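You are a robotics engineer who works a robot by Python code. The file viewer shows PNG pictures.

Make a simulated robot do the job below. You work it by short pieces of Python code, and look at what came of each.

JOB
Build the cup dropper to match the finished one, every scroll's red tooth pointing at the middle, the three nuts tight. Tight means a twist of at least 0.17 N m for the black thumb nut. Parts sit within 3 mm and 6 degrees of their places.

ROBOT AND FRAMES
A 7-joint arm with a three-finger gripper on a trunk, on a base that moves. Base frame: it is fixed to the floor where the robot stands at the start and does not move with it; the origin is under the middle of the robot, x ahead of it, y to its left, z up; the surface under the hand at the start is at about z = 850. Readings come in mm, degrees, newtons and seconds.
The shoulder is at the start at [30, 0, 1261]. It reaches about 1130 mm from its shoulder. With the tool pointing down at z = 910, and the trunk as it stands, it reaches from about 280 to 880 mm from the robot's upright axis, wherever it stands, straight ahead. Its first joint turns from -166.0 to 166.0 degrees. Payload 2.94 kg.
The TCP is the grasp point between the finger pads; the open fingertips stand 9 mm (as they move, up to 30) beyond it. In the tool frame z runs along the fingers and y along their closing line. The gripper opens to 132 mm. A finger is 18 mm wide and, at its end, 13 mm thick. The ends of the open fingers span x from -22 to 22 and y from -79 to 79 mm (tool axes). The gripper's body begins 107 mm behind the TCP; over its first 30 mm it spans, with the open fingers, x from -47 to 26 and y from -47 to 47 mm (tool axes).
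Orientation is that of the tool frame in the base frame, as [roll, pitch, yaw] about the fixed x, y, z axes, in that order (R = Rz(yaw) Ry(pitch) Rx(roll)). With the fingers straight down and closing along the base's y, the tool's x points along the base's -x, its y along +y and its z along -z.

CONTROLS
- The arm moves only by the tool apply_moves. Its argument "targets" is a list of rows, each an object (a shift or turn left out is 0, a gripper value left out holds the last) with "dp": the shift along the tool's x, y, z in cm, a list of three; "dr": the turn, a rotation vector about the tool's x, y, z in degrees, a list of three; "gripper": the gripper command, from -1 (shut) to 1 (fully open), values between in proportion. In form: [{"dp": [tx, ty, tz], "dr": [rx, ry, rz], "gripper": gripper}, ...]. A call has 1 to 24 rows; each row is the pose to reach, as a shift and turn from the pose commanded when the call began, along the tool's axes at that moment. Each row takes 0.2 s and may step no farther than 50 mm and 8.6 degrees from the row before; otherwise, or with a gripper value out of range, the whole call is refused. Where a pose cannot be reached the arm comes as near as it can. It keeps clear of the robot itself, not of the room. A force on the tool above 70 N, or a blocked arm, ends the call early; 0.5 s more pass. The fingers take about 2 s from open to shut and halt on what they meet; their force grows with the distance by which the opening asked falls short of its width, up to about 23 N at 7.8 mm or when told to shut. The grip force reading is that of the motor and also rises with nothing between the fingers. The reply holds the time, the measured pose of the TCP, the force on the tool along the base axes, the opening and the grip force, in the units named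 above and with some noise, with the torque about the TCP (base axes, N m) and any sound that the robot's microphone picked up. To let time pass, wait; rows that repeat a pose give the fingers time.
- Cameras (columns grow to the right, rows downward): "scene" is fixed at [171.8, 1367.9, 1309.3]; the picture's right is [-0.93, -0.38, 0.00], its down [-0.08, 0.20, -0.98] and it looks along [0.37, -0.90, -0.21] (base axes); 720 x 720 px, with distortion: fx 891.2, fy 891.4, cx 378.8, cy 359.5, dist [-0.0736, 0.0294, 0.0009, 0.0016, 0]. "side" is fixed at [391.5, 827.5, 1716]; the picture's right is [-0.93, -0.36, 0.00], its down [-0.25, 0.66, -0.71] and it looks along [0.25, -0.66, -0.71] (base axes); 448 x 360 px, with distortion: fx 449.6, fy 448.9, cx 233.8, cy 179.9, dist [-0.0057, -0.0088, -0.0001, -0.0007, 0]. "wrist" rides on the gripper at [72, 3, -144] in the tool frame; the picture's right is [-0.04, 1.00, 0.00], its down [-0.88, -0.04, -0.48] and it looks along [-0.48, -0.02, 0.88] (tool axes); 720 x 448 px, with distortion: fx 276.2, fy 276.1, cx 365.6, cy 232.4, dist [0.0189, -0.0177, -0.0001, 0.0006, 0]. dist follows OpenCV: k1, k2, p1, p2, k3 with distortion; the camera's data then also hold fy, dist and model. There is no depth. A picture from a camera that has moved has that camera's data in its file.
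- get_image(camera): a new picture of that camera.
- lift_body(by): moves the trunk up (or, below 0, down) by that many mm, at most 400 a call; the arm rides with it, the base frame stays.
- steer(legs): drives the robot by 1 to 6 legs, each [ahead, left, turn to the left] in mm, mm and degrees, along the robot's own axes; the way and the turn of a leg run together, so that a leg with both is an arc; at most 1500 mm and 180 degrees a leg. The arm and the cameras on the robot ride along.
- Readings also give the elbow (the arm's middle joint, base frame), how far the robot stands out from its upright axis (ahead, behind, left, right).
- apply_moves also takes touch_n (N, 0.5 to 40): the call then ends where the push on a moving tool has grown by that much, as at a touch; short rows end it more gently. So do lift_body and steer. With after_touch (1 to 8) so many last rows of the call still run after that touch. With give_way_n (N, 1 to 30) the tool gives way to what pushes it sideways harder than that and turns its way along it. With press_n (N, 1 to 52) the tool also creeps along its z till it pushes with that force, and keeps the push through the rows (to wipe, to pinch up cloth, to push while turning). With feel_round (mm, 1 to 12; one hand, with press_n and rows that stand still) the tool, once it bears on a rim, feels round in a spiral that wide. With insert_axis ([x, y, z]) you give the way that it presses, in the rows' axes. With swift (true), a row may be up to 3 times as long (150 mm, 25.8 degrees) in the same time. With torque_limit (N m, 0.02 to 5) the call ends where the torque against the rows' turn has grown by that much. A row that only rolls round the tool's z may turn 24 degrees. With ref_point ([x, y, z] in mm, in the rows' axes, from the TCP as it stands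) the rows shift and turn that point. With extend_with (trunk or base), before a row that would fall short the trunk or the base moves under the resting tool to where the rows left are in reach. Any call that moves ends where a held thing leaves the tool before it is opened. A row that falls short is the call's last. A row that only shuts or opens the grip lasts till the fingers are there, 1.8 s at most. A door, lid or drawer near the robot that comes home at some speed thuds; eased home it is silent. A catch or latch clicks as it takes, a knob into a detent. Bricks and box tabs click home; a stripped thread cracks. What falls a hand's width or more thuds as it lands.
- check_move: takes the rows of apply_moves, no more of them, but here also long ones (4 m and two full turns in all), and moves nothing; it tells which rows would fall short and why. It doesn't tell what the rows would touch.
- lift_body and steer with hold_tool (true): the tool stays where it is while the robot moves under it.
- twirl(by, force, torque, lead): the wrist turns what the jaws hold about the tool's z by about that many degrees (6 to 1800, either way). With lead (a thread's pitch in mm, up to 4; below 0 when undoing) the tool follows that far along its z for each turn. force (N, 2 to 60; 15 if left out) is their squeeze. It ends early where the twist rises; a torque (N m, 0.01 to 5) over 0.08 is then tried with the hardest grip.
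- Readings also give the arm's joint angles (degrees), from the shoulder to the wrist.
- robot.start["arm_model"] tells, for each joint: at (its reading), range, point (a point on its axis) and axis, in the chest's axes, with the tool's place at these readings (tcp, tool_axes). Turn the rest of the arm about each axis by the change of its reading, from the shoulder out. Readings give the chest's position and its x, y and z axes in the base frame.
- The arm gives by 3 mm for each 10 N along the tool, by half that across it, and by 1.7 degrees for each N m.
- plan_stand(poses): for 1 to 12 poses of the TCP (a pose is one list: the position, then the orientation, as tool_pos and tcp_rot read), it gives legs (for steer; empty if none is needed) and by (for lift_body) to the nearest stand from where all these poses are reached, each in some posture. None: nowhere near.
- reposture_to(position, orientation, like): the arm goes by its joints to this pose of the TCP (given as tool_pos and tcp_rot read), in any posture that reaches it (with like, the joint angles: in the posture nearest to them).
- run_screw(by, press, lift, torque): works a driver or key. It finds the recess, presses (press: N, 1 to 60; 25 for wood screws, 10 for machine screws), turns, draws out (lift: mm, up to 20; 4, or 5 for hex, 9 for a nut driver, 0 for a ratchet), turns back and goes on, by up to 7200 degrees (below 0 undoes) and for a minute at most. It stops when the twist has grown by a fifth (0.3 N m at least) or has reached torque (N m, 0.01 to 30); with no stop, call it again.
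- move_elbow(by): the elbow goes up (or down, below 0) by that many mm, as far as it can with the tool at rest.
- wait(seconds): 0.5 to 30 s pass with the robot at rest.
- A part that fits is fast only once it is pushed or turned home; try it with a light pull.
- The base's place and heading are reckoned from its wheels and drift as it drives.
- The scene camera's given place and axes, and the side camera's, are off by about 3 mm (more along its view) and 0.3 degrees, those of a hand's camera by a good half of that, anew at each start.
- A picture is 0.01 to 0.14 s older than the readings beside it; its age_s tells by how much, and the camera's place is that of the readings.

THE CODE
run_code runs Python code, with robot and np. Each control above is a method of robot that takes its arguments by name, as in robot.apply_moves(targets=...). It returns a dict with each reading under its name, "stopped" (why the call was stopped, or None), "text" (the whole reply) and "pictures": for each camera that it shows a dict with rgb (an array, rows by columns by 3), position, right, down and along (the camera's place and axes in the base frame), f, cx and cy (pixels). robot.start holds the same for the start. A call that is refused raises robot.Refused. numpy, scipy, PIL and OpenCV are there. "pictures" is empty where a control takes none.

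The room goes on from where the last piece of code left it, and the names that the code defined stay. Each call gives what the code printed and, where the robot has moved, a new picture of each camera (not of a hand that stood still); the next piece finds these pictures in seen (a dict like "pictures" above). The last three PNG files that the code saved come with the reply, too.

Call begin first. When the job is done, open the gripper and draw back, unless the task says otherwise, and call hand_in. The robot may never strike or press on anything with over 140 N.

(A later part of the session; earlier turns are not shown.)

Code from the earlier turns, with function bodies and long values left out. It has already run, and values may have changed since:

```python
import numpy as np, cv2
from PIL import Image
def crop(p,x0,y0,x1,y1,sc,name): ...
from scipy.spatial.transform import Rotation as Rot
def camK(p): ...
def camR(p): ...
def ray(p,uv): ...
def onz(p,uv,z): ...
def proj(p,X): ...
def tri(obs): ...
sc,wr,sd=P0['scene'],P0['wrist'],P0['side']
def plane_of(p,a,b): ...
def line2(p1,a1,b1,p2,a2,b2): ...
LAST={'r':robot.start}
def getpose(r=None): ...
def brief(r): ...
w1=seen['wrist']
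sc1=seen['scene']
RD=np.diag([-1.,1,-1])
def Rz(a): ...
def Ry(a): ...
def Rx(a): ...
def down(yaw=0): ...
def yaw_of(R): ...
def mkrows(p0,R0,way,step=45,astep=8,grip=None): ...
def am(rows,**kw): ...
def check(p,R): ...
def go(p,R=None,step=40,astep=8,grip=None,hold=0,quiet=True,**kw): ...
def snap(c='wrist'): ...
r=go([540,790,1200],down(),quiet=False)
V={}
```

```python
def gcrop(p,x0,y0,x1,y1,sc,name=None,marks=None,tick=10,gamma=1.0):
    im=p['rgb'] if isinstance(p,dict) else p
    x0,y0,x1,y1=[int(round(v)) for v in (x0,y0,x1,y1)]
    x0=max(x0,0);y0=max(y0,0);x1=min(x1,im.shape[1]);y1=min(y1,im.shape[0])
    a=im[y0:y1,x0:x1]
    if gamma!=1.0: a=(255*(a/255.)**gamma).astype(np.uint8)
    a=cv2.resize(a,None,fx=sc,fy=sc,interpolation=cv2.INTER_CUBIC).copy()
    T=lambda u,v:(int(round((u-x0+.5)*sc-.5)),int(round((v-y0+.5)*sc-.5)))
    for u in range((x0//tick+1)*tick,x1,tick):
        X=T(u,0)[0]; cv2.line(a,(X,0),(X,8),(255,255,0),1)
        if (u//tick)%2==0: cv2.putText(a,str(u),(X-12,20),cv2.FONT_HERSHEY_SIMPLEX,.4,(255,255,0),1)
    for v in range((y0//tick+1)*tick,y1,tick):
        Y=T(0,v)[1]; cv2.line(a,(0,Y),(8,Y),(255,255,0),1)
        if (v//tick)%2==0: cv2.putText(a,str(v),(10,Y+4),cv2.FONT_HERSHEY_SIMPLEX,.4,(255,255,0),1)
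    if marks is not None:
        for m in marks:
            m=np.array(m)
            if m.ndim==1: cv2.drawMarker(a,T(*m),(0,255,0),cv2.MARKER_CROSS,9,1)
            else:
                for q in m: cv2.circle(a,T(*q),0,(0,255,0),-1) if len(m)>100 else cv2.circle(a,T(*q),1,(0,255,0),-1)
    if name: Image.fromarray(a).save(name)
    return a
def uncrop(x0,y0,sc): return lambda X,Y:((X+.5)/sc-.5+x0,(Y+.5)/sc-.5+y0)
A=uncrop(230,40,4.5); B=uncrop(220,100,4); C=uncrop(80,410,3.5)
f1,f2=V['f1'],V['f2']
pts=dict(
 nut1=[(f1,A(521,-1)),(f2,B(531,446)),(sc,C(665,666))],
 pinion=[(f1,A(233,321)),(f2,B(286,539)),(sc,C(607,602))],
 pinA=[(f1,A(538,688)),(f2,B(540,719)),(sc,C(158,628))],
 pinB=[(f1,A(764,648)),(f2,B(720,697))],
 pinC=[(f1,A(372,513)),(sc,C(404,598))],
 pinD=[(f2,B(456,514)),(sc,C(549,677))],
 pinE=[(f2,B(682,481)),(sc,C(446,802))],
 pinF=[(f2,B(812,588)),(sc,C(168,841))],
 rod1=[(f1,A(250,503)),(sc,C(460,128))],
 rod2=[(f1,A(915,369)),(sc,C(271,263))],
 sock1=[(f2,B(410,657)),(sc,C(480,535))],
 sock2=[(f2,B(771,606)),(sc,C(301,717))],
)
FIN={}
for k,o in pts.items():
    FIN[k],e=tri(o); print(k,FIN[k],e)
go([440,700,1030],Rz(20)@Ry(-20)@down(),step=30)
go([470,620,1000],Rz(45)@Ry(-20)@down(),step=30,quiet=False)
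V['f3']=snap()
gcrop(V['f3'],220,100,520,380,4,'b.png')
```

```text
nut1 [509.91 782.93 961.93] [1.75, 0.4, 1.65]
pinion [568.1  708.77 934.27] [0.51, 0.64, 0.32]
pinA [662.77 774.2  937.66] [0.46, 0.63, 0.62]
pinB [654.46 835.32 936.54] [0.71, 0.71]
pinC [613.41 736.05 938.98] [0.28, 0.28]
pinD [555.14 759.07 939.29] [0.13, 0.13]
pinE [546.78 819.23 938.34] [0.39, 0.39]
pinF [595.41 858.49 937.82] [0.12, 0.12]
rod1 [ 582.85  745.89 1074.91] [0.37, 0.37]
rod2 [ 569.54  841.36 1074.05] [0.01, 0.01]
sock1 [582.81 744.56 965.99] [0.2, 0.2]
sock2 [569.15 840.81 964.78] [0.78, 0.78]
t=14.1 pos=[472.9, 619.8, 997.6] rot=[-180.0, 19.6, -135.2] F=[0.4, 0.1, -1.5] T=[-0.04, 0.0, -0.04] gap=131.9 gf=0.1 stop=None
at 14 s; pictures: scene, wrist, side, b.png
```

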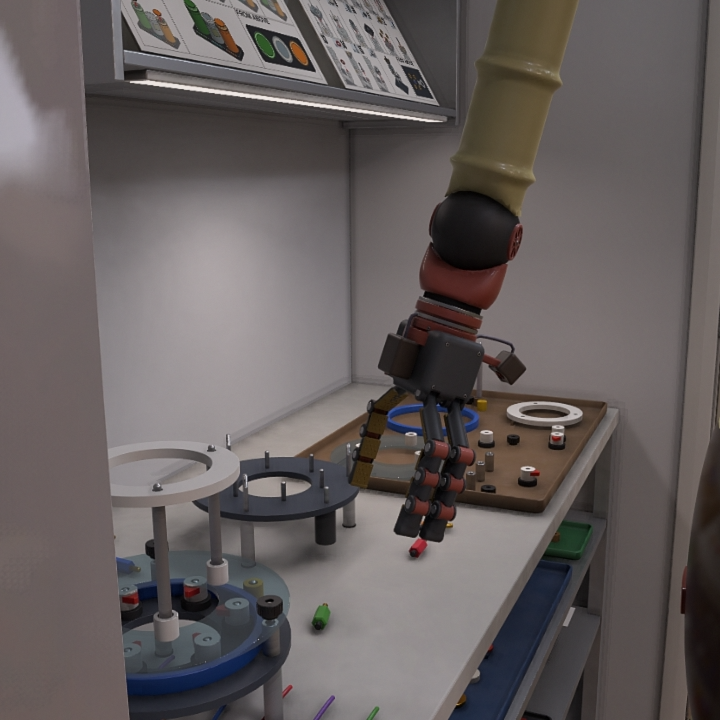

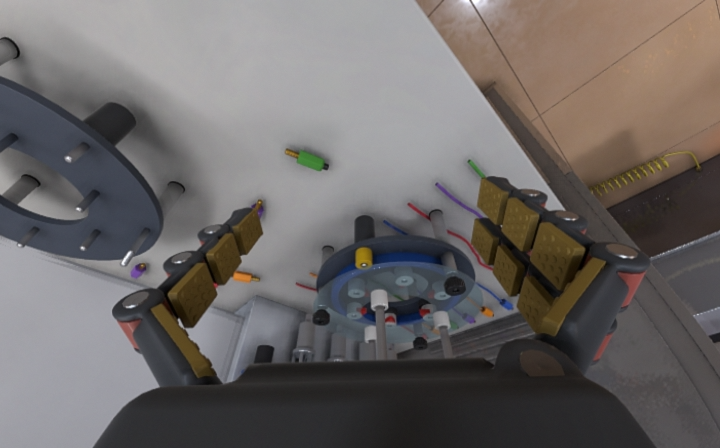

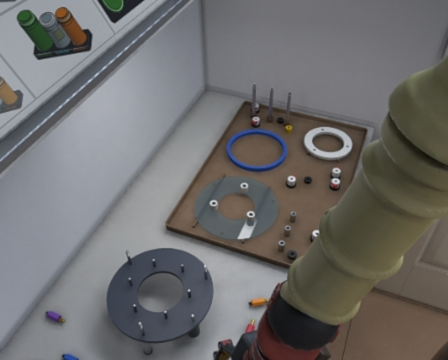

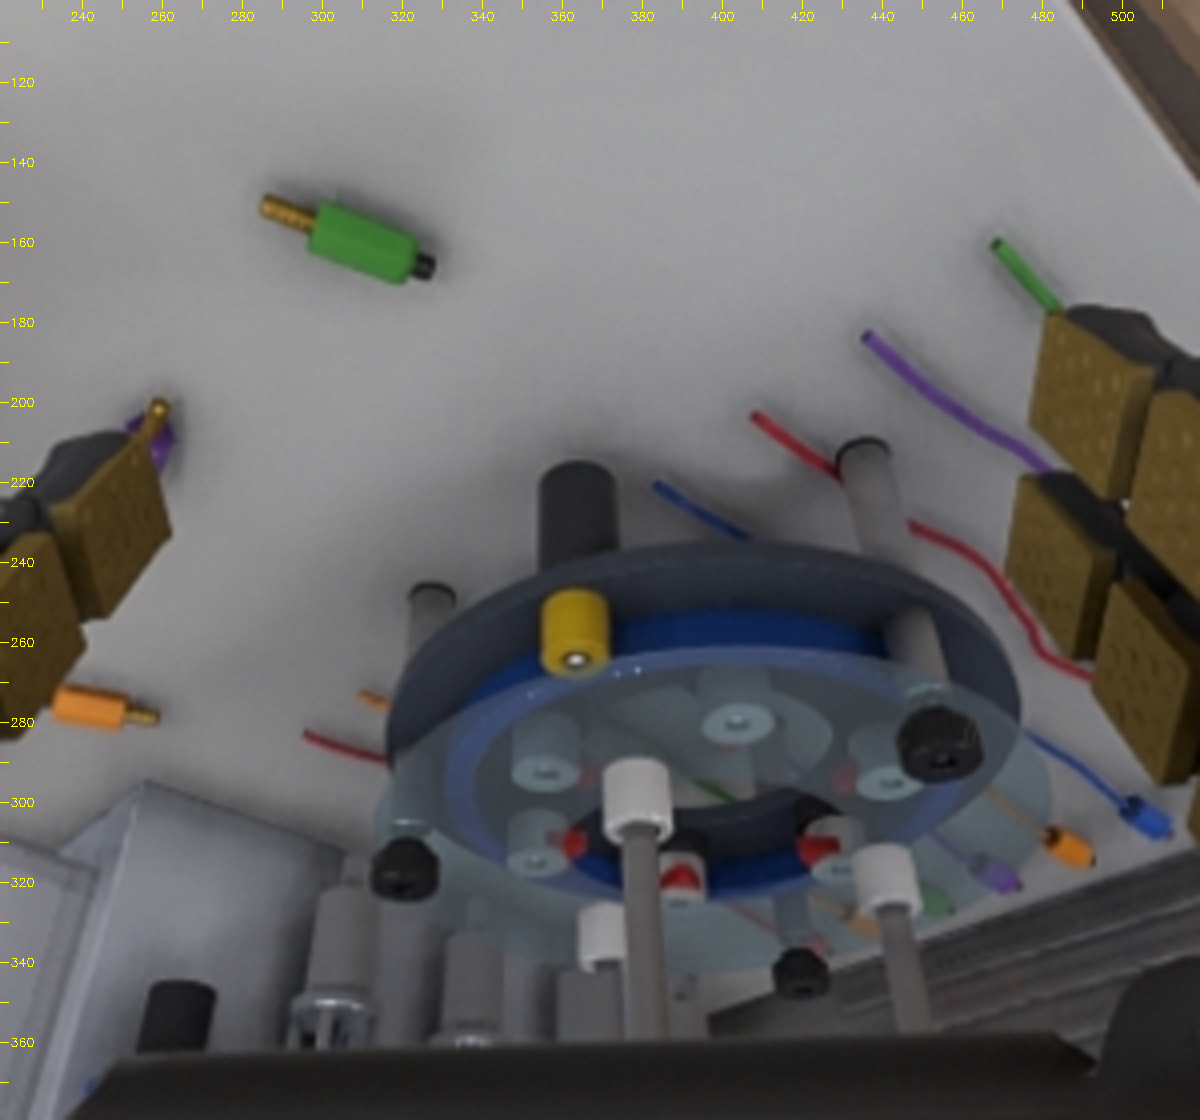

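```python
go([470,600,1120],Rz(20)@down(),step=35)
go([470,470,1150],down(),step=35,quiet=False)
r=robot.steer(legs=[[40,-360,0]]); LAST['r']=r
print(r['text'])
# shelf underside estimate from the fixed cameras
def onx(p,uv,x):
    d=ray(p,uv)[0]; o=np.array(p['position'],float); return o+d*(x-o[0])/d[0]
for uv in [(125,51),(125,64),(133,72),(150,82),(440,121),(440,113),(455,108),(123,80),(458,126)]:
    print(uv,[onx(sc,uv,x) for x in (715,730,760)])
gcrop(sc,80,30,480,150,3.3,'a.png',gamma=.7)
```

```text
t=17.6 pos=[471.3, 607.2, 1054.3] rot=[178.7, 11.0, -147.3] F=[-0.1, 0.5, -0.6] T=[-0.01, -0.01, 0.0] gap=131.9 gf=0.0 stop=None
t: 20.1
tool_pos: [511.3, 248.6, 1055.0]
tcp_rot: [178.8, 11.0, -147.5]
wrist_force: [-0.6, -0.5, 0.8]
ft_torque: [-0.06, -0.01, -0.03]
finger_gap: 131.9
grasp_force: 0.1
joint angles: [-14.8, 25.2, -11.9, 140.2, -163.7, -16.8, 146.7]
elbow: [251.9, 155.4, 1673.4]
trunk travel left (down, up): [-325.0, 215.0]
robot x, y, heading: [40.0, 109.5, -0.3]
stands out: [521.0, 273.0, 279.0, 270.0]
chest position: [45.2, 115.7, 1260.6]
chest axes: [[1.0, -0.0075, -0.0037], [0.0074, 1.0, -0.0033], [0.0038, 0.0033, 1.0]]
(125, 51) [array([ 715.  ,  663.92, 1417.38]), array([ 730.  ,  644.48, 1420.36]), array([ 760.  ,  605.6 , 1426.33])]
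(125, 64) [array([ 715.  ,  664.77, 1405.58]), array([ 730.  ,  645.35, 1408.24]), array([ 760.  ,  606.52, 1413.56])]
(133, 72) [array([ 715.  ,  653.27, 1399.37]), array([ 730.  ,  633.53, 1401.86]), array([ 760.  ,  594.07, 1406.83])]
(150, 82) [array([ 715.  ,  627.33, 1392.25]), array([ 730.  ,  606.88, 1394.54]), array([ 760.  ,  565.98, 1399.12])]
(440, 121) [array([ 715.  , -260.85, 1395.23]), array([ 730.  , -305.82, 1397.61]), array([ 760.  , -395.78, 1402.35])]
(440, 113) [array([ 715.  , -260.27, 1409.8 ]), array([ 730.  , -305.23, 1412.58]), array([ 760.  , -395.15, 1418.13])]
(455, 108) [array([ 715.  , -352.48, 1424.43]), array([ 730.  , -399.98, 1427.61]), array([ 760.  , -495.  , 1433.97])]
(123, 80) [array([ 715.  ,  668.79, 1390.79]), array([ 730.  ,  649.49, 1393.05]), array([ 760.  ,  610.88, 1397.55])]
(458, 126) [array([ 715.  , -373.99, 1390.86]), array([ 730.  , -422.09, 1393.11]), array([ 760.  , -518.3 , 1397.62])]
at 20 s; pictures: scene, wrist, side, a.png
```

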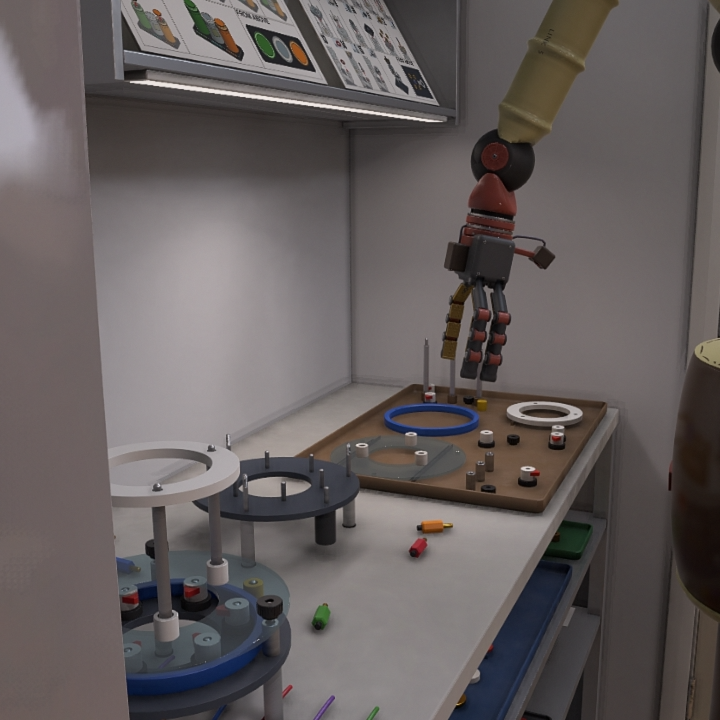

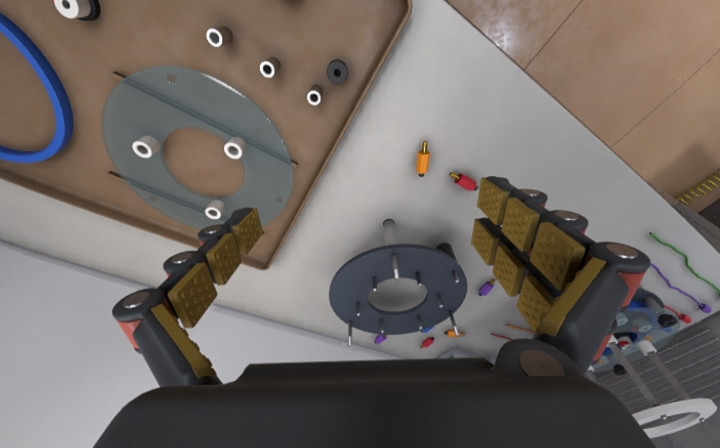

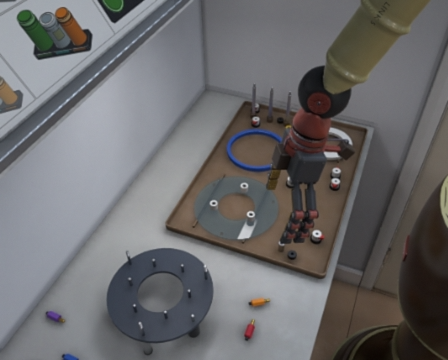

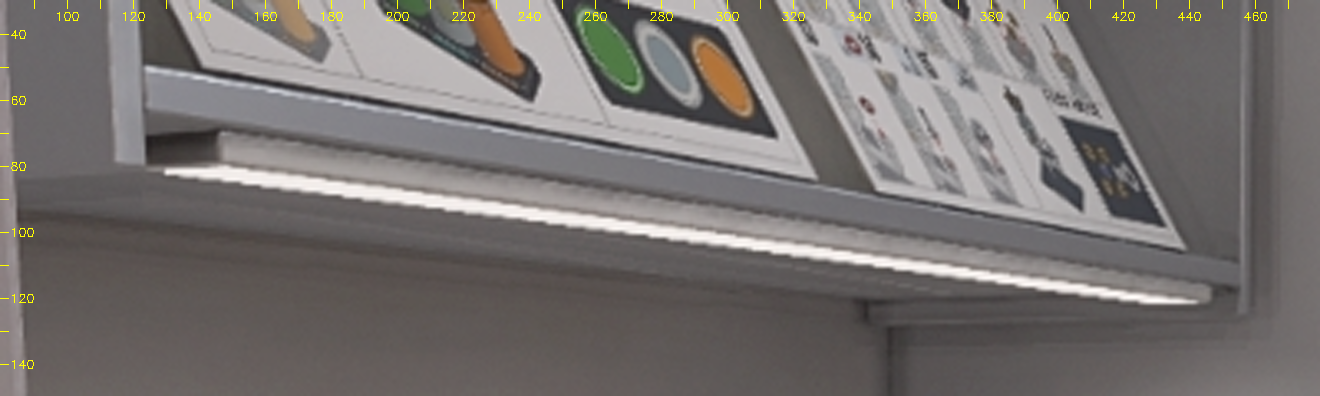

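```python
r=robot.lift_body(by=100); LAST['r']=r; print(brief(r))
r=robot.reposture_to(position=[480,200,1170],orientation=[180,0,180],like=[-10,-5,18,110,0,57,10]); LAST['r']=r
print(r['text'])
class Short(Exception): pass
def go(p,R=None,step=40,astep=8,grip=None,hold=0,quiet=True,**kw):
    p=np.array(p,float)
    Rt=getpose()[1] if R is None else R
    for it in range(8):
        p0,R0=getpose()
        rows=mkrows(p0,R0,[(p,Rt)],step,astep,grip)
        last=len(rows)+hold<=24
        rows=rows+[rows[-1]]*hold if last else rows[:22]
        r=am(rows,**kw)
        if r['stopped'] or last: break
    if r['stopped'] or not quiet: print(brief(r))
    p1,R1=getpose()
    e=np.linalg.norm(p1-p); ea=np.degrees(Rot.from_matrix(R1.T@Rt).magnitude())
    if not kw and (r['stopped'] or e>8 or ea>3):
        print(r['text']); raise Short(f'fell short by {e:.1f} mm {ea:.1f} deg')
    return r
```

```text
t=21.9 pos=[511.9, 248.2, 1153.9] rot=[178.6, 10.9, -147.8] F=[-0.7, 0.1, 0.1] T=[-0.01, 0.0, 0.01] gap=131.9 gf=0.2 stop=None
t: 26.6
tool_pos: [479.8, 200.8, 1168.9]
tcp_rot: [-180.0, 0.0, -180.0]
wrist_force: [0.1, 0.8, 0.4]
ft_torque: [0.0, 0.01, -0.02]
finger_gap: 131.9
grasp_force: 0.1
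joint angles: [-12.6, 19.9, -11.2, 137.9, -0.1, 33.2, 12.2]
elbow: [217.5, 143.7, 1761.8]
trunk travel left (down, up): [-425.0, 115.0]
robot x, y, heading: [39.9, 109.8, -0.3]
stands out: [498.0, 273.0, 276.0, 270.0]
chest position: [45.9, 114.9, 1334.4]
chest axes: [[1.0, -0.0073, -0.0037], [0.0073, 1.0, -0.0017], [0.0037, 0.0016, 1.0]]
at 27 s; pictures: scene, wrist, side
```

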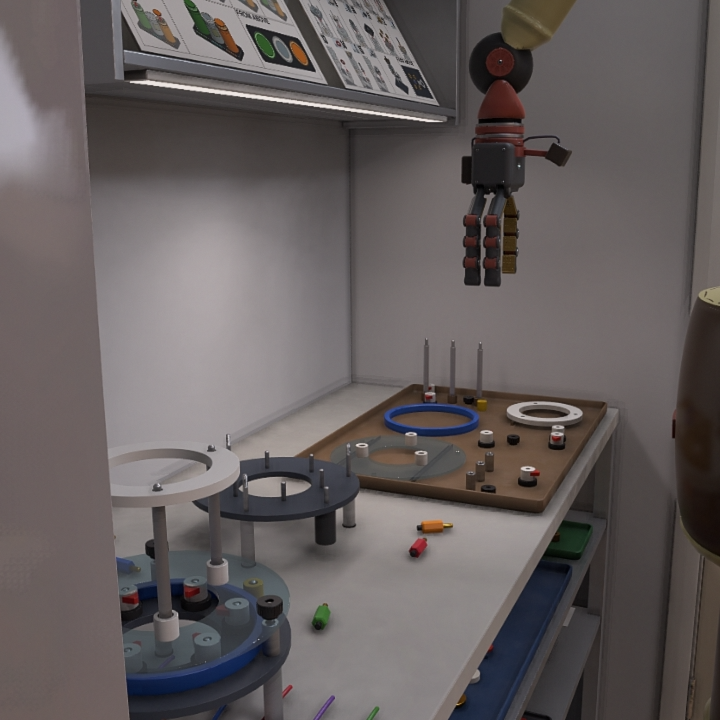

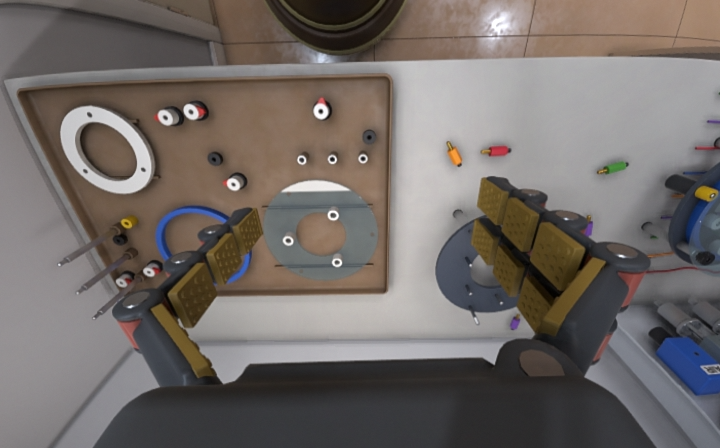

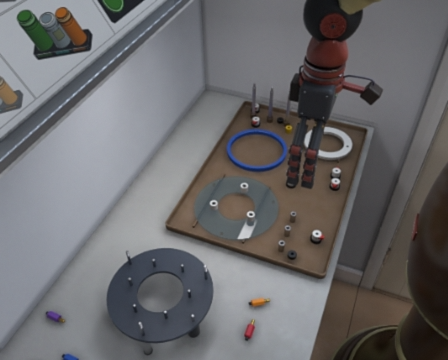

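```python
go([540,200,1200],down())
r=robot.lift_body(by=-170); LAST['r']=r; print(r['text'])
for p in ([440,138,890],[740,-280,890],[800,420,960],[720,540,960],[490,-210,890],[440,138,1000]):
    print(p,check(p,down()))
```

```text
t: 29.7
tool_pos: [539.7, 199.5, 1030.8]
tcp_rot: [-179.9, 0.0, 180.0]
wrist_force: [0.1, -0.5, -1.2]
ft_torque: [0.0, 0.02, -0.02]
finger_gap: 131.5
grasp_force: 0.0
joint angles: [-10.9, 23.3, -12.9, 128.4, -0.1, 40.9, 10.5]
elbow: [235.5, 144.9, 1586.4]
trunk travel left (down, up): [-231.0, 309.0]
robot x, y, heading: [39.9, 109.8, -0.3]
stands out: [559.0, 273.0, 275.0, 270.0]
chest position: [45.6, 114.2, 1167.0]
chest axes: [[1.0, -0.0073, -0.0042], [0.0073, 1.0, -0.0017], [0.0042, 0.0017, 1.0]]
[440, 138, 890] every row is in reach
[740, -280, 890] every row is in reach
[800, 420, 960] every row is in reach
[720, 540, 960] every row is in reach
[490, -210, 890] every row is in reach
[440, 138, 1000] every row is in reach
at 30 s; pictures: scene, wrist, side
```

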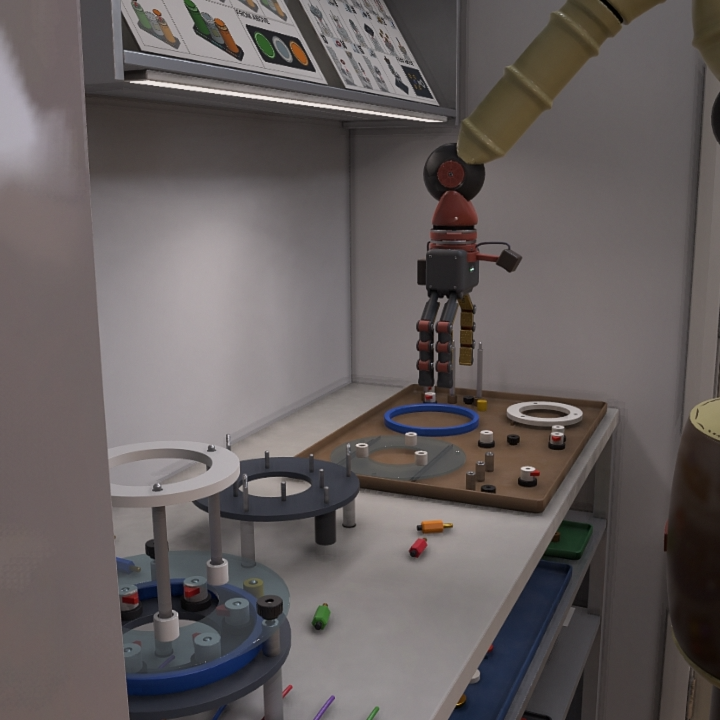

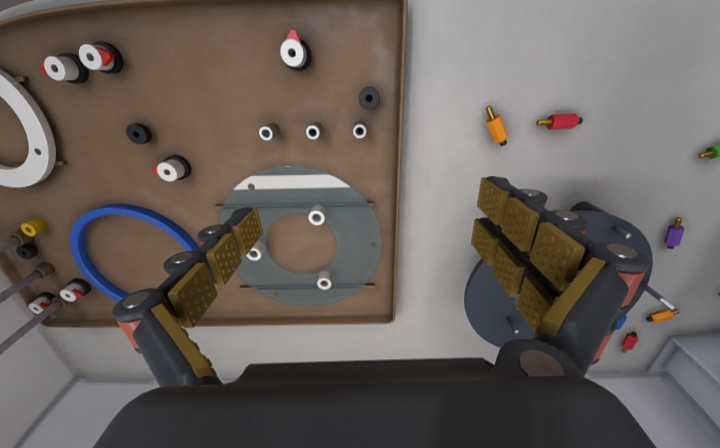

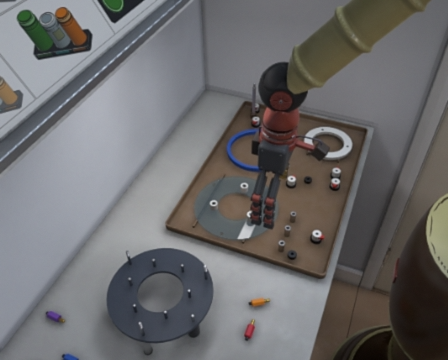

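```python
r=robot.get_image(camera='wrist'); print([k for k in r.keys()]); print(r['text'])
for i in range(5):
    r=robot.get_image(camera='wrist'); p=r['pictures']['wrist']
    print(r.get('tool_pos'),r.get('tcp_rot'),p['position'],np.array(p['along'])*100,np.array(p['right'])*100)
for i in range(4):
    r=robot.wait(seconds=0.5); print(brief(r))
```

```text
['stopped', 'text', 'taken', 'pictures']
taken
None None [ 467.2  202.9 1172.4] [ 47.61  -2.14 -87.92] [ 4.27 99.91 -0.11]
None None [ 467.2  202.9 1172.4] [ 47.61  -2.14 -87.92] [ 4.27 99.91 -0.11]
None None [ 467.2  202.9 1172.4] [ 47.61  -2.14 -87.92] [ 4.27 99.91 -0.11]
None None [ 467.2  202.9 1172.4] [ 47.61  -2.14 -87.92] [ 4.27 99.91 -0.11]
None None [ 467.2  202.9 1172.4] [ 47.61  -2.14 -87.92] [ 4.27 99.91 -0.11]
t=30.2 pos=[540.0, 199.5, 1030.6] rot=[-179.9, 0.0, 180.0] F=[0.3, 0.2, -0.9] T=[0.0, 0.0, -0.02] gap=131.8 gf=0.1 stop=None
t=30.7 pos=[539.8, 199.5, 1030.5] rot=[-179.9, 0.0, 180.0] F=[0.7, -0.3, -0.4] T=[0.0, 0.04, -0.01] gap=131.8 gf=0.1 stop=None
t=31.2 pos=[539.8, 199.5, 1030.5] rot=[-179.9, 0.0, 180.0] F=[0.0, -0.2, 0.3] T=[-0.04, 0.01, 0.0] gap=131.8 gf=0.1 stop=None
t=31.8 pos=[539.8, 199.5, 1030.5] rot=[-179.9, 0.0, 180.0] F=[0.3, 0.0, -0.4] T=[-0.01, 0.03, -0.03] gap=131.8 gf=0.0 stop=None
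at 32 s; pictures: scene, wrist, side
```

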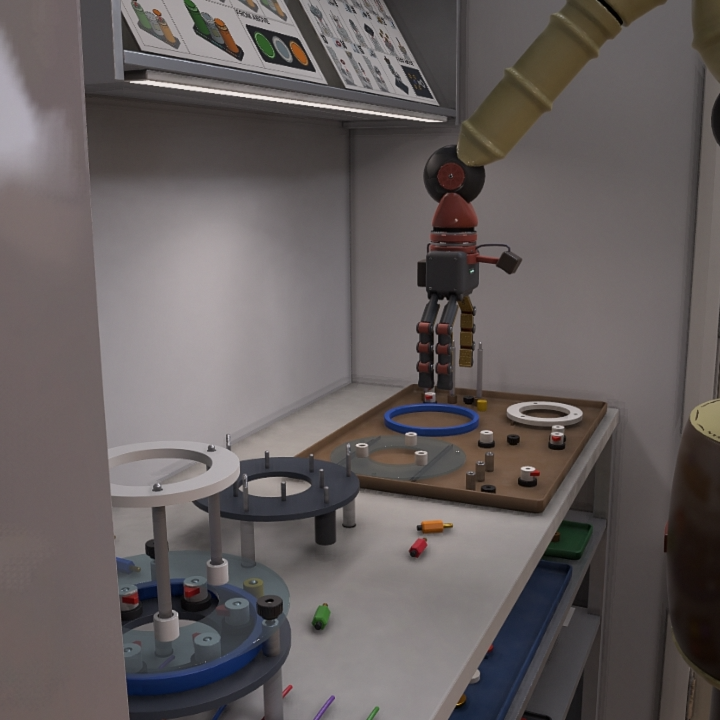

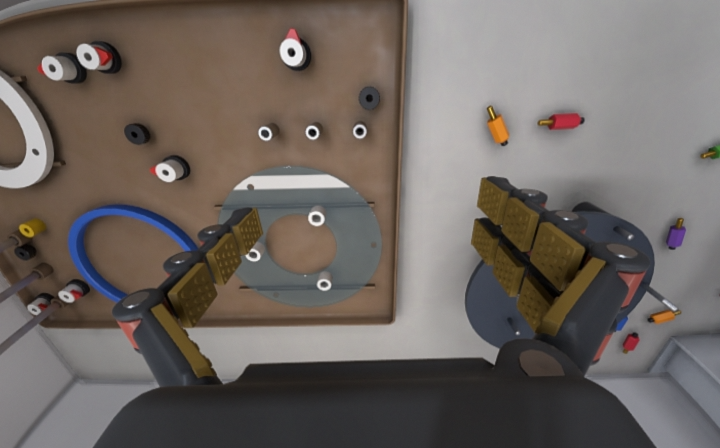

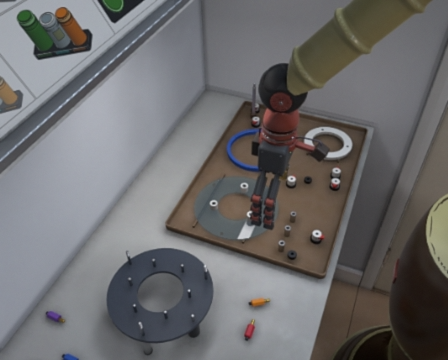

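```python
def shot(w=0.5):
    r=robot.wait(seconds=w); LAST['r']=r
    p=snap(); p=dict(p); p['tool']=getpose(); p['gap']=r['finger_gap']; return p
CAL=[]
for (x,y,z,yaw) in [(560,140,940,0),(520,140,1000,0),(560,150,940,45),(560,160,940,90),(560,120,1000,90),(540,150,940,135),(560,140,960,0),(560,140,940,-45),(560,130,940,-90),(560,170,1000,-90),(540,140,940,-140)]:
    go([x,y,z],down(yaw))
    CAL.append(shot()); print(yaw,LAST['r']['tool_pos'],LAST['r']['tcp_rot'],LAST['r']['joint angles'])
go([540,140,1000],down(-70)); go([540,140,1000],down(0))
mos=np.vstack([np.hstack([CAL[i]['rgb'] for i in (0,3)]),np.hstack([CAL[i]['rgb'] for i in (8,10)])])
Image.fromarray(mos).save('a.png')
```

```text
0 [561.8, 139.9, 938.5] [-179.9, 0.0, 180.0] [-3.5, 31.4, -7.8, 126.6, -0.1, 29.5, 3.2]
0 [518.2, 139.4, 999.4] [179.8, 0.0, -179.9] [-3.7, 21.7, -8.8, 132.1, 0.4, 34.7, 3.0]
45 [561.7, 152.0, 941.5] [179.9, 0.0, -135.1] [-4.8, 30.1, -5.6, 125.3, 0.4, 29.9, -40.9]
90 [559.9, 159.4, 940.1] [-179.9, -0.2, -90.1] [-5.9, 29.4, -4.0, 124.6, -0.2, 29.7, -84.3]
90 [559.0, 119.3, 1000.7] [-179.9, -0.1, -90.1] [-1.3, 23.8, -6.0, 124.7, -0.2, 37.2, -88.9]
135 [540.7, 151.6, 939.1] [-179.9, 0.3, -44.8] [-4.9, 26.5, -1.3, 126.3, 0.7, 28.4, -131.4]
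0 [560.2, 138.8, 958.5] [-179.8, -0.1, 179.9] [-3.5, 24.6, 1.0, 121.6, -0.3, 32.7, 3.4]
-45 [560.4, 141.0, 940.9] [180.0, -0.1, 135.2] [-3.6, 25.4, 3.1, 121.0, 0.3, 30.2, 47.7]
-90 [558.7, 128.9, 941.8] [180.0, 0.1, 90.0] [-2.3, 24.8, 4.3, 120.5, 0.0, 30.1, 91.8]
-90 [559.7, 168.9, 999.6] [-180.0, 0.0, 90.1] [-7.0, 20.3, 1.9, 119.7, 0.0, 37.8, 96.5]
-140 [540.5, 140.6, 940.2] [-179.9, 0.0, 39.7] [-3.7, 22.6, 6.9, 122.0, 0.3, 28.3, 143.4]
at 59 s; pictures: scene, wrist, side, a.png
```

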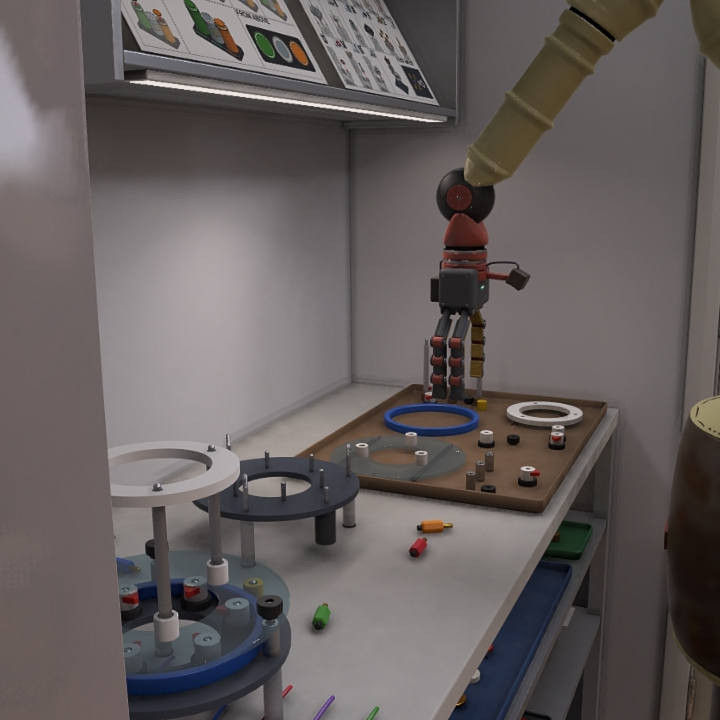

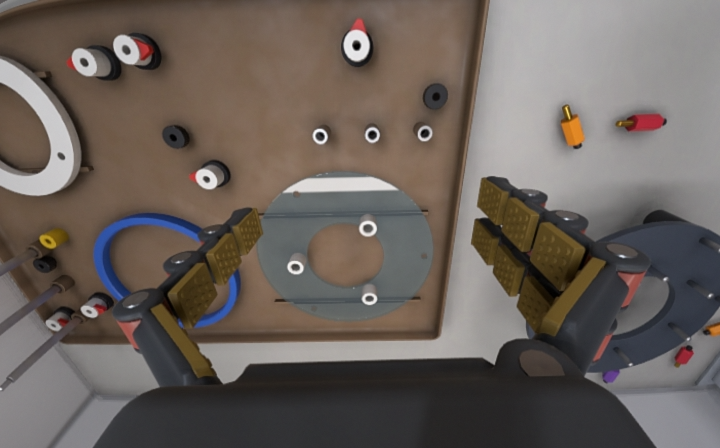

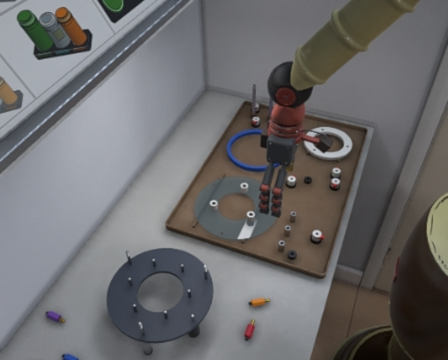

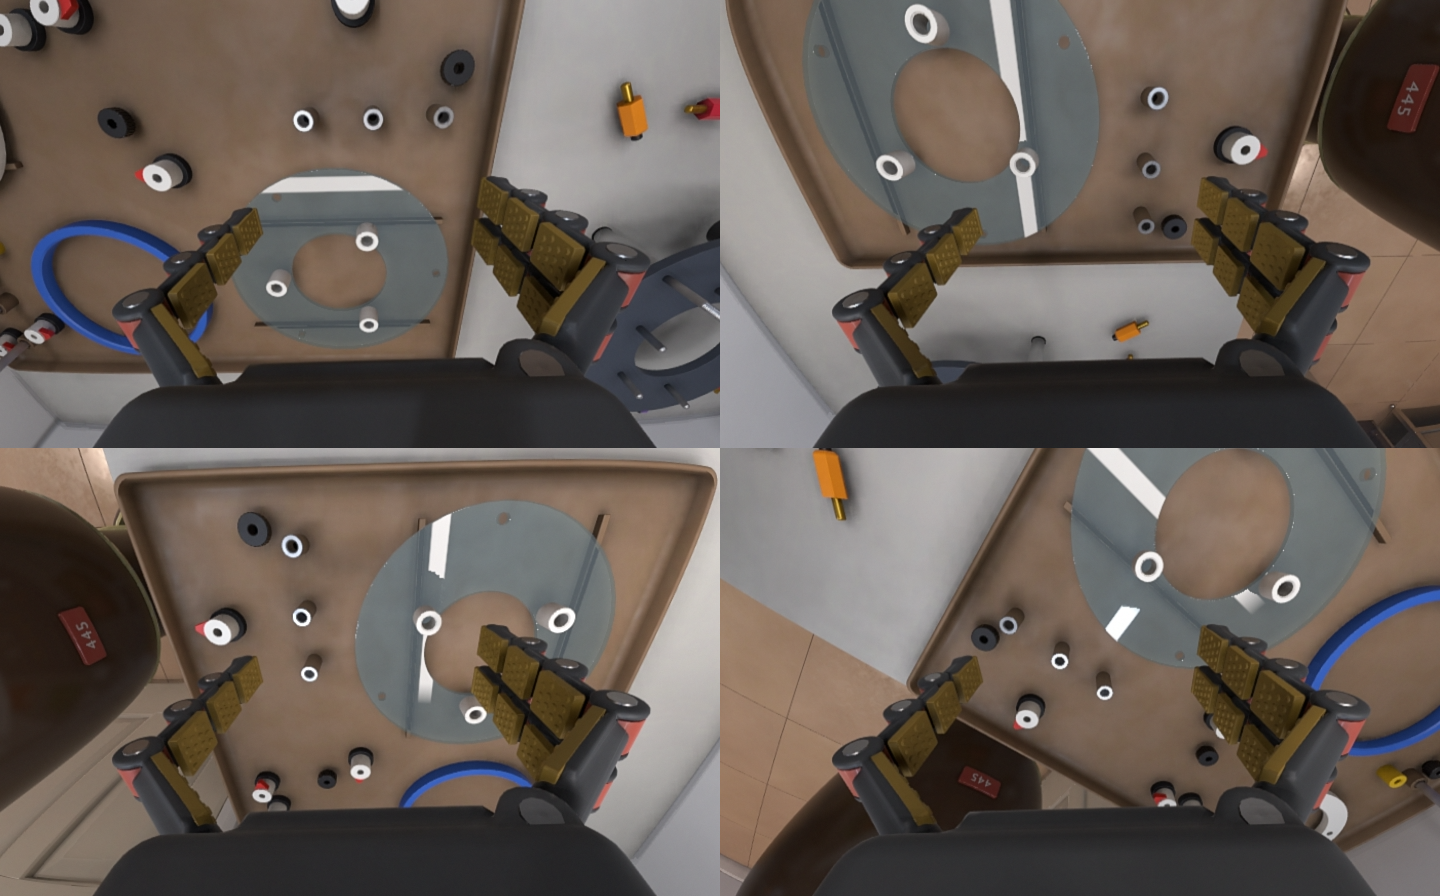

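```python
from scipy.ndimage import map_coordinates, gaussian_filter1d
from scipy.optimize import least_squares
def samp(p,X,ch=None):
    uv=proj(p,X.reshape(-1,3)); im=p['rgb'].astype(float)
    g=im.mean(2) if ch is None else (ch(im) if callable(ch) else im[...,ch])
    return map_coordinates(g,[uv[:,1],uv[:,0]],order=3,mode='nearest').reshape(X.shape[:-1])
def ortho(p,c,half=30,res=.15):
    n=int(2*half/res); g=(np.arange(n)-(n-1)/2)*res
    # picture up = +x, left = +y
    X=np.stack([c[0]-g[:,None]+0*g[None,:],c[1]-g[None,:]+0*g[:,None],np.full((n,n),float(c[2]))],-1)
    uv=proj(p,X.reshape(-1,3)).reshape(n,n,2).astype(np.float32)
    return cv2.remap(p['rgb'],uv[...,0],uv[...,1],cv2.INTER_CUBIC)
def circ(p,c,r0,dr,pol,ch=None,angs=None,fixr=False,iters=3,thr=3):
    c=np.array(c,float); r=r0
    a=np.radians(np.arange(0,360,5) if angs is None else np.array(angs))
    for it in range(iters):
        rr=np.arange(max(.1,r-dr),r+dr,.05)
        X=np.stack([c[0]+np.cos(a)[:,None]*rr,c[1]+np.sin(a)[:,None]*rr,np.full((len(a),len(rr)),c[2])],-1)
        g=gaussian_filter1d(samp(p,X,ch),4,axis=1,order=1,mode='nearest')/.05
        g=np.abs(g) if pol==0 else g*pol
        k=g.argmax(1); w=g.max(1); ok=(w>max(thr,.25*np.median(w)))&(k>0)&(k<len(rr)-1)
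        if ok.sum()<8: return c,0,9,0
        P=np.c_[c[0]+np.cos(a)*rr[k],c[1]+np.sin(a)*rr[k]][ok]
        f=lambda q:np.linalg.norm(P-q[:2],axis=1)-(r0 if fixr else q[2])
        s=least_squares(f,[c[0],c[1],r],loss='cauchy',f_scale=.2)
        c[:2]=s.x[:2]; r=r0 if fixr else s.x[2]
        dr=max(dr*.7,min(dr,1.2))
    res=f(s.x)
    return c,r,float(np.median(np.abs(res))),float((np.abs(res)<.4).sum()/len(a))
# rough points from two views
c0,c3,c8=CAL[0],CAL[3],CAL[8]
FE={}
for k,o in dict(sp1=[(303,120),(1157-720,98),(310,674-448)],sp2=[(373,119),(1151-720,169),(302,617-448)],sp3=[(443,117),(1147-720,226),(292,546-448)],
    so1=[(367,240),(1023-720,164),(428,622-448)],so2=[(276,288),(918-720,22),(475,714-448)],so3=[(369,324),(889-720,167),(561,620-448)]).items():
    FE[k],e=tri(list(zip((c0,c3,c8),o))); print(k,FE[k],e)
FE['sc1'],e=tri([(c3,(1245-720,150)),(c8,(217,632-448))]);print(FE['sc1'],e)
FE['sc2'],e=tri([(c0,(157,178)),(c8,(360,772-448))]);print(FE['sc2'],e)
ims=[np.hstack([ortho(p,FE[k],15,.2) for k in FE]) for p in CAL[:7]]
Image.fromarray(np.vstack(ims)).save('a.png')
```

```text
sp1 [508.83  97.46 876.15] [0.61, 1.23, 1.76]
sp2 [509.73 145.93 876.2 ] [0.39, 1.44, 1.49]
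sp3 [510.28 194.2  876.54] [0.31, 1.87, 1.66]
so1 [605.9  138.02 876.27] [0.37, 1.45, 1.24]
so2 [655.51  49.47 875.56] [0.17, 0.46, 0.3]
so3 [706.23 135.76 876.61] [0.67, 0.92, 1.27]
[440.31 135.59 873.15] [1.08, 1.08]
[546.34 -24.03 871.31] [0.29, 0.29]
at 59 s; pictures: a.png
```

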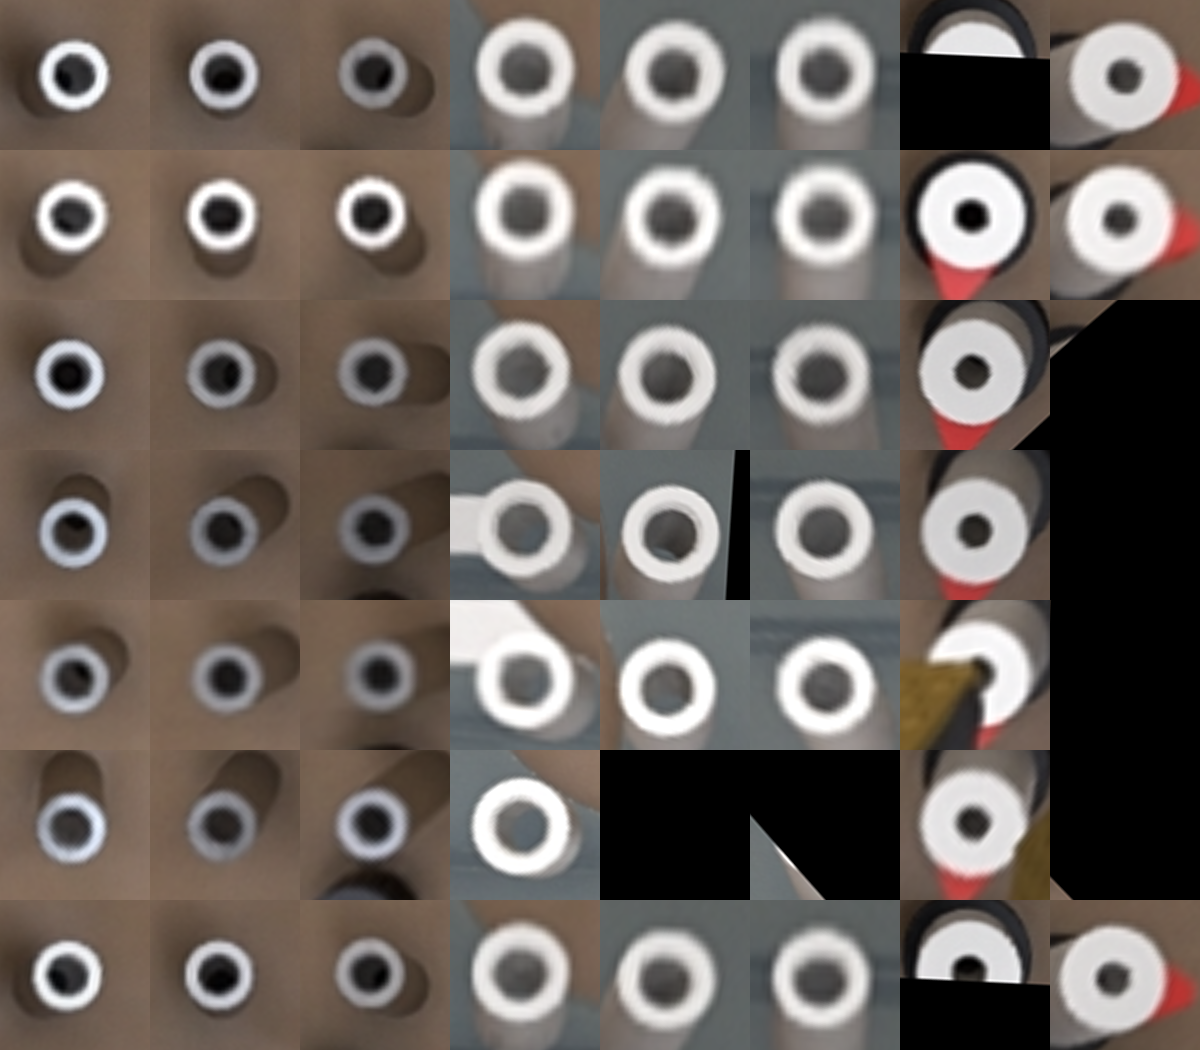

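```python
OBS=[]
for i,p in enumerate(CAL):
    for k,c in FE.items():
        uv=proj(p,c)
        if not(12<uv[0]<708 and 12<uv[1]<345): continue
        ro,ri={'sp':(6.8,4.2),'so':(9.7,5.6),'sc':(10.5,3.4)}[k[:2]]
        c1,r1,e1,q1=circ(p,c,ri,2.6,+1,ch=2,iters=4)
        c2,r2,e2,q2=circ(p,c1,ro,1.2,-1,ch=2)
        good=q1>.8 and q2>.7 and np.linalg.norm(c1-c2)<.6 and abs(r2-ro)<.6
        if good: OBS.append((i,k,proj(p,c2)))
        if i in (0,3,8): print(i,k,c1,c2,round(r1,2),round(r2,2),round(q1,2),round(q2,2),good)
print(len(OBS))
def corr(p,d):
    q=dict(p); R=camR(p) # rows are camera axes
    q['position']=np.array(p['position'])+R.T@d[:3]
    R2=Rot.from_rotvec(np.radians(d[3:6])).as_matrix()@R
    q['right'],q['down'],q['along']=R2
    if len(d)>6: q['f']=p['f']*(1+d[6]/100); q['fy']=p['fy']*(1+d[6]/100)
    return q
keys=list(FE)
def resid(x,n):
    d=x[:n]; P=x[n:].reshape(-1,3)
    cs=[corr(p,d) for p in CAL]
    return np.concatenate([proj(cs[i],P[keys.index(k)])-uv for i,k,uv in OBS]+[d[:3]*.1,d[3:6]*.5])
for n in (6,7):
    x0=np.r_[np.zeros(n),np.array([FE[k] for k in keys]).ravel()]
    s=least_squares(resid,x0,args=(n,),loss='soft_l1',f_scale=.5)
    print(n,'rms0',np.sqrt(np.mean(resid(x0,n)**2)),'rms',np.sqrt(np.mean(s.fun**2)),s.x[:n]); print(s.x[n:].reshape(-1,3))
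    if n==6: S6=s
for i in range(len(CAL)):
    e=np.array([S6.fun[2*j:2*j+2] for j,o in enumerate(OBS) if o[0]==i]); print(i,len(e),e.mean(0),e.std(0))
for p in CAL[:4]:
    t,R=p['tool']; print(R.T@(p['position']-t),(camR(p)@R).ravel()*100)
```

```text
0 sp1 [508.86  97.5  876.15] [508.77  97.64 876.15] 4.2 6.78 1.0 1.0 True
0 sp2 [509.84 146.21 876.2 ] [509.79 146.2  876.2 ] 4.15 6.75 1.0 1.0 True
0 sp3 [510.63 194.36 876.54] [510.65 194.57 876.54] 3.81 6.79 0.99 1.0 True
0 so1 [606.88 137.91 876.27] [607.31 137.94 876.27] 5.28 9.69 1.0 1.0 True
0 so2 [655.56  49.7  875.56] [656.08  49.43 875.56] 5.18 9.82 0.96 1.0 True
0 so3 [706.48 135.76 876.61] [707.18 135.72 876.61] 5.23 9.85 0.97 0.97 False
0 sc2 [545.98 -23.98 871.31] [546.01 -23.88 871.31] 3.47 10.65 1.0 0.96 True
3 sp1 [507.12  97.79 876.15] [507.23  97.79 876.15] 4.19 6.75 1.0 1.0 True
3 sp2 [508.43 145.85 876.2 ] [508.32 146.15 876.2 ] 3.72 6.65 0.92 1.0 True
3 sp3 [509.62 194.14 876.54] [509.34 194.39 876.54] 3.59 6.79 0.86 0.99 True
3 so1 [605.01 138.27 876.27] [605.23 138.43 876.27] 5.26 9.6 1.0 0.82 True
3 so2 [653.32  50.42 875.56] [653.7   50.27 875.56] 5.3 9.63 1.0 1.0 True
3 so3 [704.68 135.84 876.61] [705.24 135.98 876.61] 5.25 9.63 1.0 1.0 True
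3 sc1 [439.1  135.59 873.15] [439.04 135.63 873.15] 3.37 10.5 1.0 1.0 True
8 sp1 [509.55  97.35 876.15] [509.59  97.38 876.15] 4.05 6.91 1.0 1.0 True
8 sp2 [510.54 145.71 876.2 ] [510.65 145.65 876.2 ] 4.12 6.77 1.0 1.0 True
8 sp3 [511.67 194.19 876.54] [511.74 194.18 876.54] 4.15 6.75 1.0 1.0 True
8 so1 [607.32 137.36 876.27] [607.54 137.05 876.27] 5.21 9.58 1.0 0.96 True
8 so2 [655.81  49.19 875.56] [656.1   48.56 875.56] 5.21 9.71 1.0 0.97 False
8 so3 [707.38 135.15 876.61] [707.94 134.89 876.61] 5.19 9.64 1.0 1.0 False
8 sc1 [441.63 135.69 873.15] [441.58 135.57 873.15] 3.4 10.44 1.0 1.0 True
8 sc2 [546.48 -24.15 871.31] [546.61 -24.07 871.31] 3.33 10.78 1.0 1.0 True
68
6 rms0 1.1167171216614724 rms 0.7058375754553963 [ 0.57  1.89 -0.9  -0.13  0.28 -0.2 ]
[[509.11  98.72 881.31]
 [510.43 146.2  881.19]
 [511.65 193.83 880.85]
 [605.08 137.82 882.84]
 [652.16  51.27 881.45]
 [701.61 134.44 884.08]
 [442.63 136.32 878.03]
 [545.16 -21.68 875.99]]
7 rms0 1.1167171216614724 rms 0.6853744395762802 [ 0.55  0.64 -1.62  0.04  0.27 -0.18  2.11]
[[509.9   99.45 881.63]
 [511.22 146.12 881.69]
 [512.41 192.92 881.18]
 [604.06 137.93 883.34]
 [650.49  52.81 881.44]
 [698.72 134.63 884.55]
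 [444.43 136.35 878.31]
 [545.53 -18.78 875.98]]
0 6 [0.45 0.06] [0.21 0.32]
1 8 [ 0.28 -0.88] [0.22 0.34]
2 6 [-0.04 -0.49] [0.11 0.34]
3 7 [-1.15  0.11] [0.49 0.19]
4 6 [-0.21  0.94] [0.2  0.32]
5 5 [ 0.33 -0.42] [0.13 0.28]
6 5 [-0.96  0.56] [0.39 0.13]
7 6 [ 0.79 -1.27] [0.32 0.26]
8 6 [-0.87  0.01] [0.34 0.21]
9 7 [-0.07  0.25] [0.23 0.22]
10 6 [0.82 0.97] [0.35 0.17]
[  74.6     2.25 -143.6 ] [ -4.24  99.91  -0.06 -87.84  -3.76 -47.64 -47.6   -1.97  87.92]
[  71.89    3.73 -144.19] [ -4.56  99.9    0.02 -87.94  -4.   -47.45 -47.4   -2.18  88.03]
[  73.62    3.87 -142.19] [ -4.19  99.91   0.09 -87.79  -3.64 -47.75 -47.7   -2.08  87.87]
[  73.41    4.22 -142.95] [ -4.31  99.91  -0.28 -87.76  -3.92 -47.78 -47.74  -1.82  87.85]
at 59 s; pictures: none, as the robot has not moved
```

```python
Mt=np.mean([p['tool'][1].T@(p['position']-p['tool'][0]) for p in CAL],0)
MR=np.mean([camR(p)@p['tool'][1] for p in CAL],0); u,_,vt=np.linalg.svd(MR); MR=u@vt
print(Mt,MR)
for p in CAL:
    t,R=p['tool']; print(np.array(p['position'])-(t+R@Mt), Rot.from_matrix(camR(p).T@(MR@R.T)).as_rotvec(degrees=True))
def fromtool(p):
    q=dict(p); t,R=p['tool']; q['position']=t+R@Mt; q['right'],q['down'],q['along']=MR@R.T; return q
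CALT=[fromtool(p) for p in CAL]
def resid2(x,n):
    d=x[:n]; P=x[n:].reshape(-1,3)
    cs=[corr(p,d) for p in CALT]
    return np.concatenate([proj(cs[i],P[keys.index(k)])-uv for i,k,uv in OBS]+[d[:3]*.1,d[3:6]*.5])
for n in (6,7):
    x0=np.r_[np.zeros(n),np.array([FE[k] for k in keys]).ravel()]
    s=least_squares(resid2,x0,args=(n,),loss='soft_l1',f_scale=.5)
    print(n,'rms0',np.sqrt(np.mean(resid2(x0,n)**2)),'rms',np.sqrt(np.mean(s.fun**2)),s.x[:n]); print(s.x[n:].reshape(-1,3))
    if n==6: S6t=s
for i in range(len(CAL)):
    e=np.array([S6t.fun[2*j:2*j+2] for j,o in enumerate(OBS) if o[0]==i]); print(i,len(e),e.mean(0),e.std(0))
```

```text
[  72.77    3.3  -142.99] [[-0.04  1.   -0.  ]
 [-0.88 -0.04 -0.48]
 [-0.48 -0.02  0.88]]
[-1.83 -1.04  0.62] [ 0.03 -0.04  0.04]
[0.88 0.43 1.2 ] [-0.01  0.09 -0.14]
[-1.   -0.19 -0.8 ] [ 0.03 -0.11  0.07]
[-0.93 -0.63 -0.04] [0.13 0.15 0.  ]
[-1.63  0.62 -1.91] [-0.    0.06 -0.01]
[-1.77  0.42  0.6 ] [ 0.04 -0.04  0.02]
[-0.58  0.18  0.2 ] [-0.02  0.09 -0.06]
[-1.36 -1.64  1.28] [-0.02 -0.    0.  ]
[ 0.1  -0.52 -0.56] [0.08 0.03 0.05]
[ 0.23 -0.28 -0.19] [-0.02  0.05 -0.02]
[-1.06  1.54 -0.38] [ 0.02 -0.02  0.04]
6 rms0 1.374366695281897 rms 0.47582176916562735 [-2.01 -1.05  0.31  0.27 -0.43  0.45]
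[[510.51  97.63 876.94]
 [511.   145.68 877.05]
 [511.45 193.73 877.09]
 [606.85 138.44 878.82]
 [655.08  52.21 878.99]
 [706.57 137.4  877.52]
 [442.24 134.63 873.45]
 [547.81 -19.86 874.84]]
7 rms0 1.374366695281897 rms 0.45658735142360796 [-1.99 -1.83 -0.44  0.39 -0.42  0.41  1.52]
[[511.03  98.24 877.47]
 [511.57 145.69 877.67]
 [512.05 193.15 877.61]
 [606.13 138.5  879.47]
 [653.78  53.26 879.38]
 [704.33 137.42 878.24]
 [443.57 134.8  873.94]
 [547.92 -17.74 875.13]]
0 6 [-0.22 -0.33] [0.09 0.13]
1 8 [0.02 0.05] [0.17 0.14]
2 6 [ 0.1  -0.17] [0.17 0.1 ]
3 7 [-0.17  0.07] [0.13 0.14]
4 6 [0.05 0.45] [0.11 0.17]
5 5 [1.05 0.56] [0.11 0.18]
6 5 [-0.32  0.61] [0.22 0.1 ]
7 6 [-0.8   0.15] [0.26 0.12]
8 6 [ 1.1  -0.36] [0.44 0.41]
9 7 [ 0.24 -0.3 ] [0.22 0.11]
10 6 [-0.18 -0.4 ] [0.29 0.22]
at 59 s; pictures: none, as the robot has not moved
```

```python
def blend(p,a,b):
    q=dict(p); t=fromtool(p)
    q['position']=(1-a)*np.array(p['position'])+a*t['position']
    R0,R1=camR(p),camR(t)
    R=Rot.from_rotvec(b*Rot.from_matrix(R1@R0.T).as_rotvec()).as_matrix()@R0
    q['right'],q['down'],q['along']=R; return q
def resid3(x,cams):
    d=x[:6]; P=x[6:].reshape(-1,3)
    cs=[corr(p,d) for p in cams]
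    return np.concatenate([proj(cs[i],P[keys.index(k)])-uv for i,k,uv in OBS]+[d[:3]*.3,d[3:6]*3])
for a,b in [(0,0),(.5,0),(.5,.5),(.7,.7),(1,0),(1,1),(1.3,1)]:
    cams=[blend(p,a,b) for p in CAL]
    x0=np.r_[np.zeros(6),np.array([FE[k] for k in keys]).ravel()]
    s=least_squares(resid3,x0,args=(cams,))
    print(a,b,np.sqrt(np.mean(s.fun**2)).round(3),s.x[:6],s.x[6:9])
```

```text
0 0 0.699 [ 0.26  1.2   0.24 -0.06  0.18 -0.03] [509.47  98.69 880.96]
0.5 0 0.475 [-0.71  0.22 -0.17  0.11 -0.08  0.13] [509.83  98.27 879.32]
0.5 0.5 0.388 [-0.62  0.36  0.17  0.08 -0.04  0.06] [509.91  98.4  879.58]
0.7 0.7 0.367 [-0.97 -0.    0.12  0.13 -0.12  0.09] [510.05  98.24 878.82]
1 0 0.657 [-1.69 -0.89 -0.65  0.25 -0.33  0.28] [510.03  97.7  876.84]
1 1 0.484 [-1.5  -0.58  0.01  0.2  -0.25  0.13] [510.2   97.97 877.49]
1.3 1 0.717 [-2.08 -1.38 -0.17  0.28 -0.4   0.22] [510.25  97.56 875.5 ]
at 59 s; pictures: none, as the robot has not moved
```

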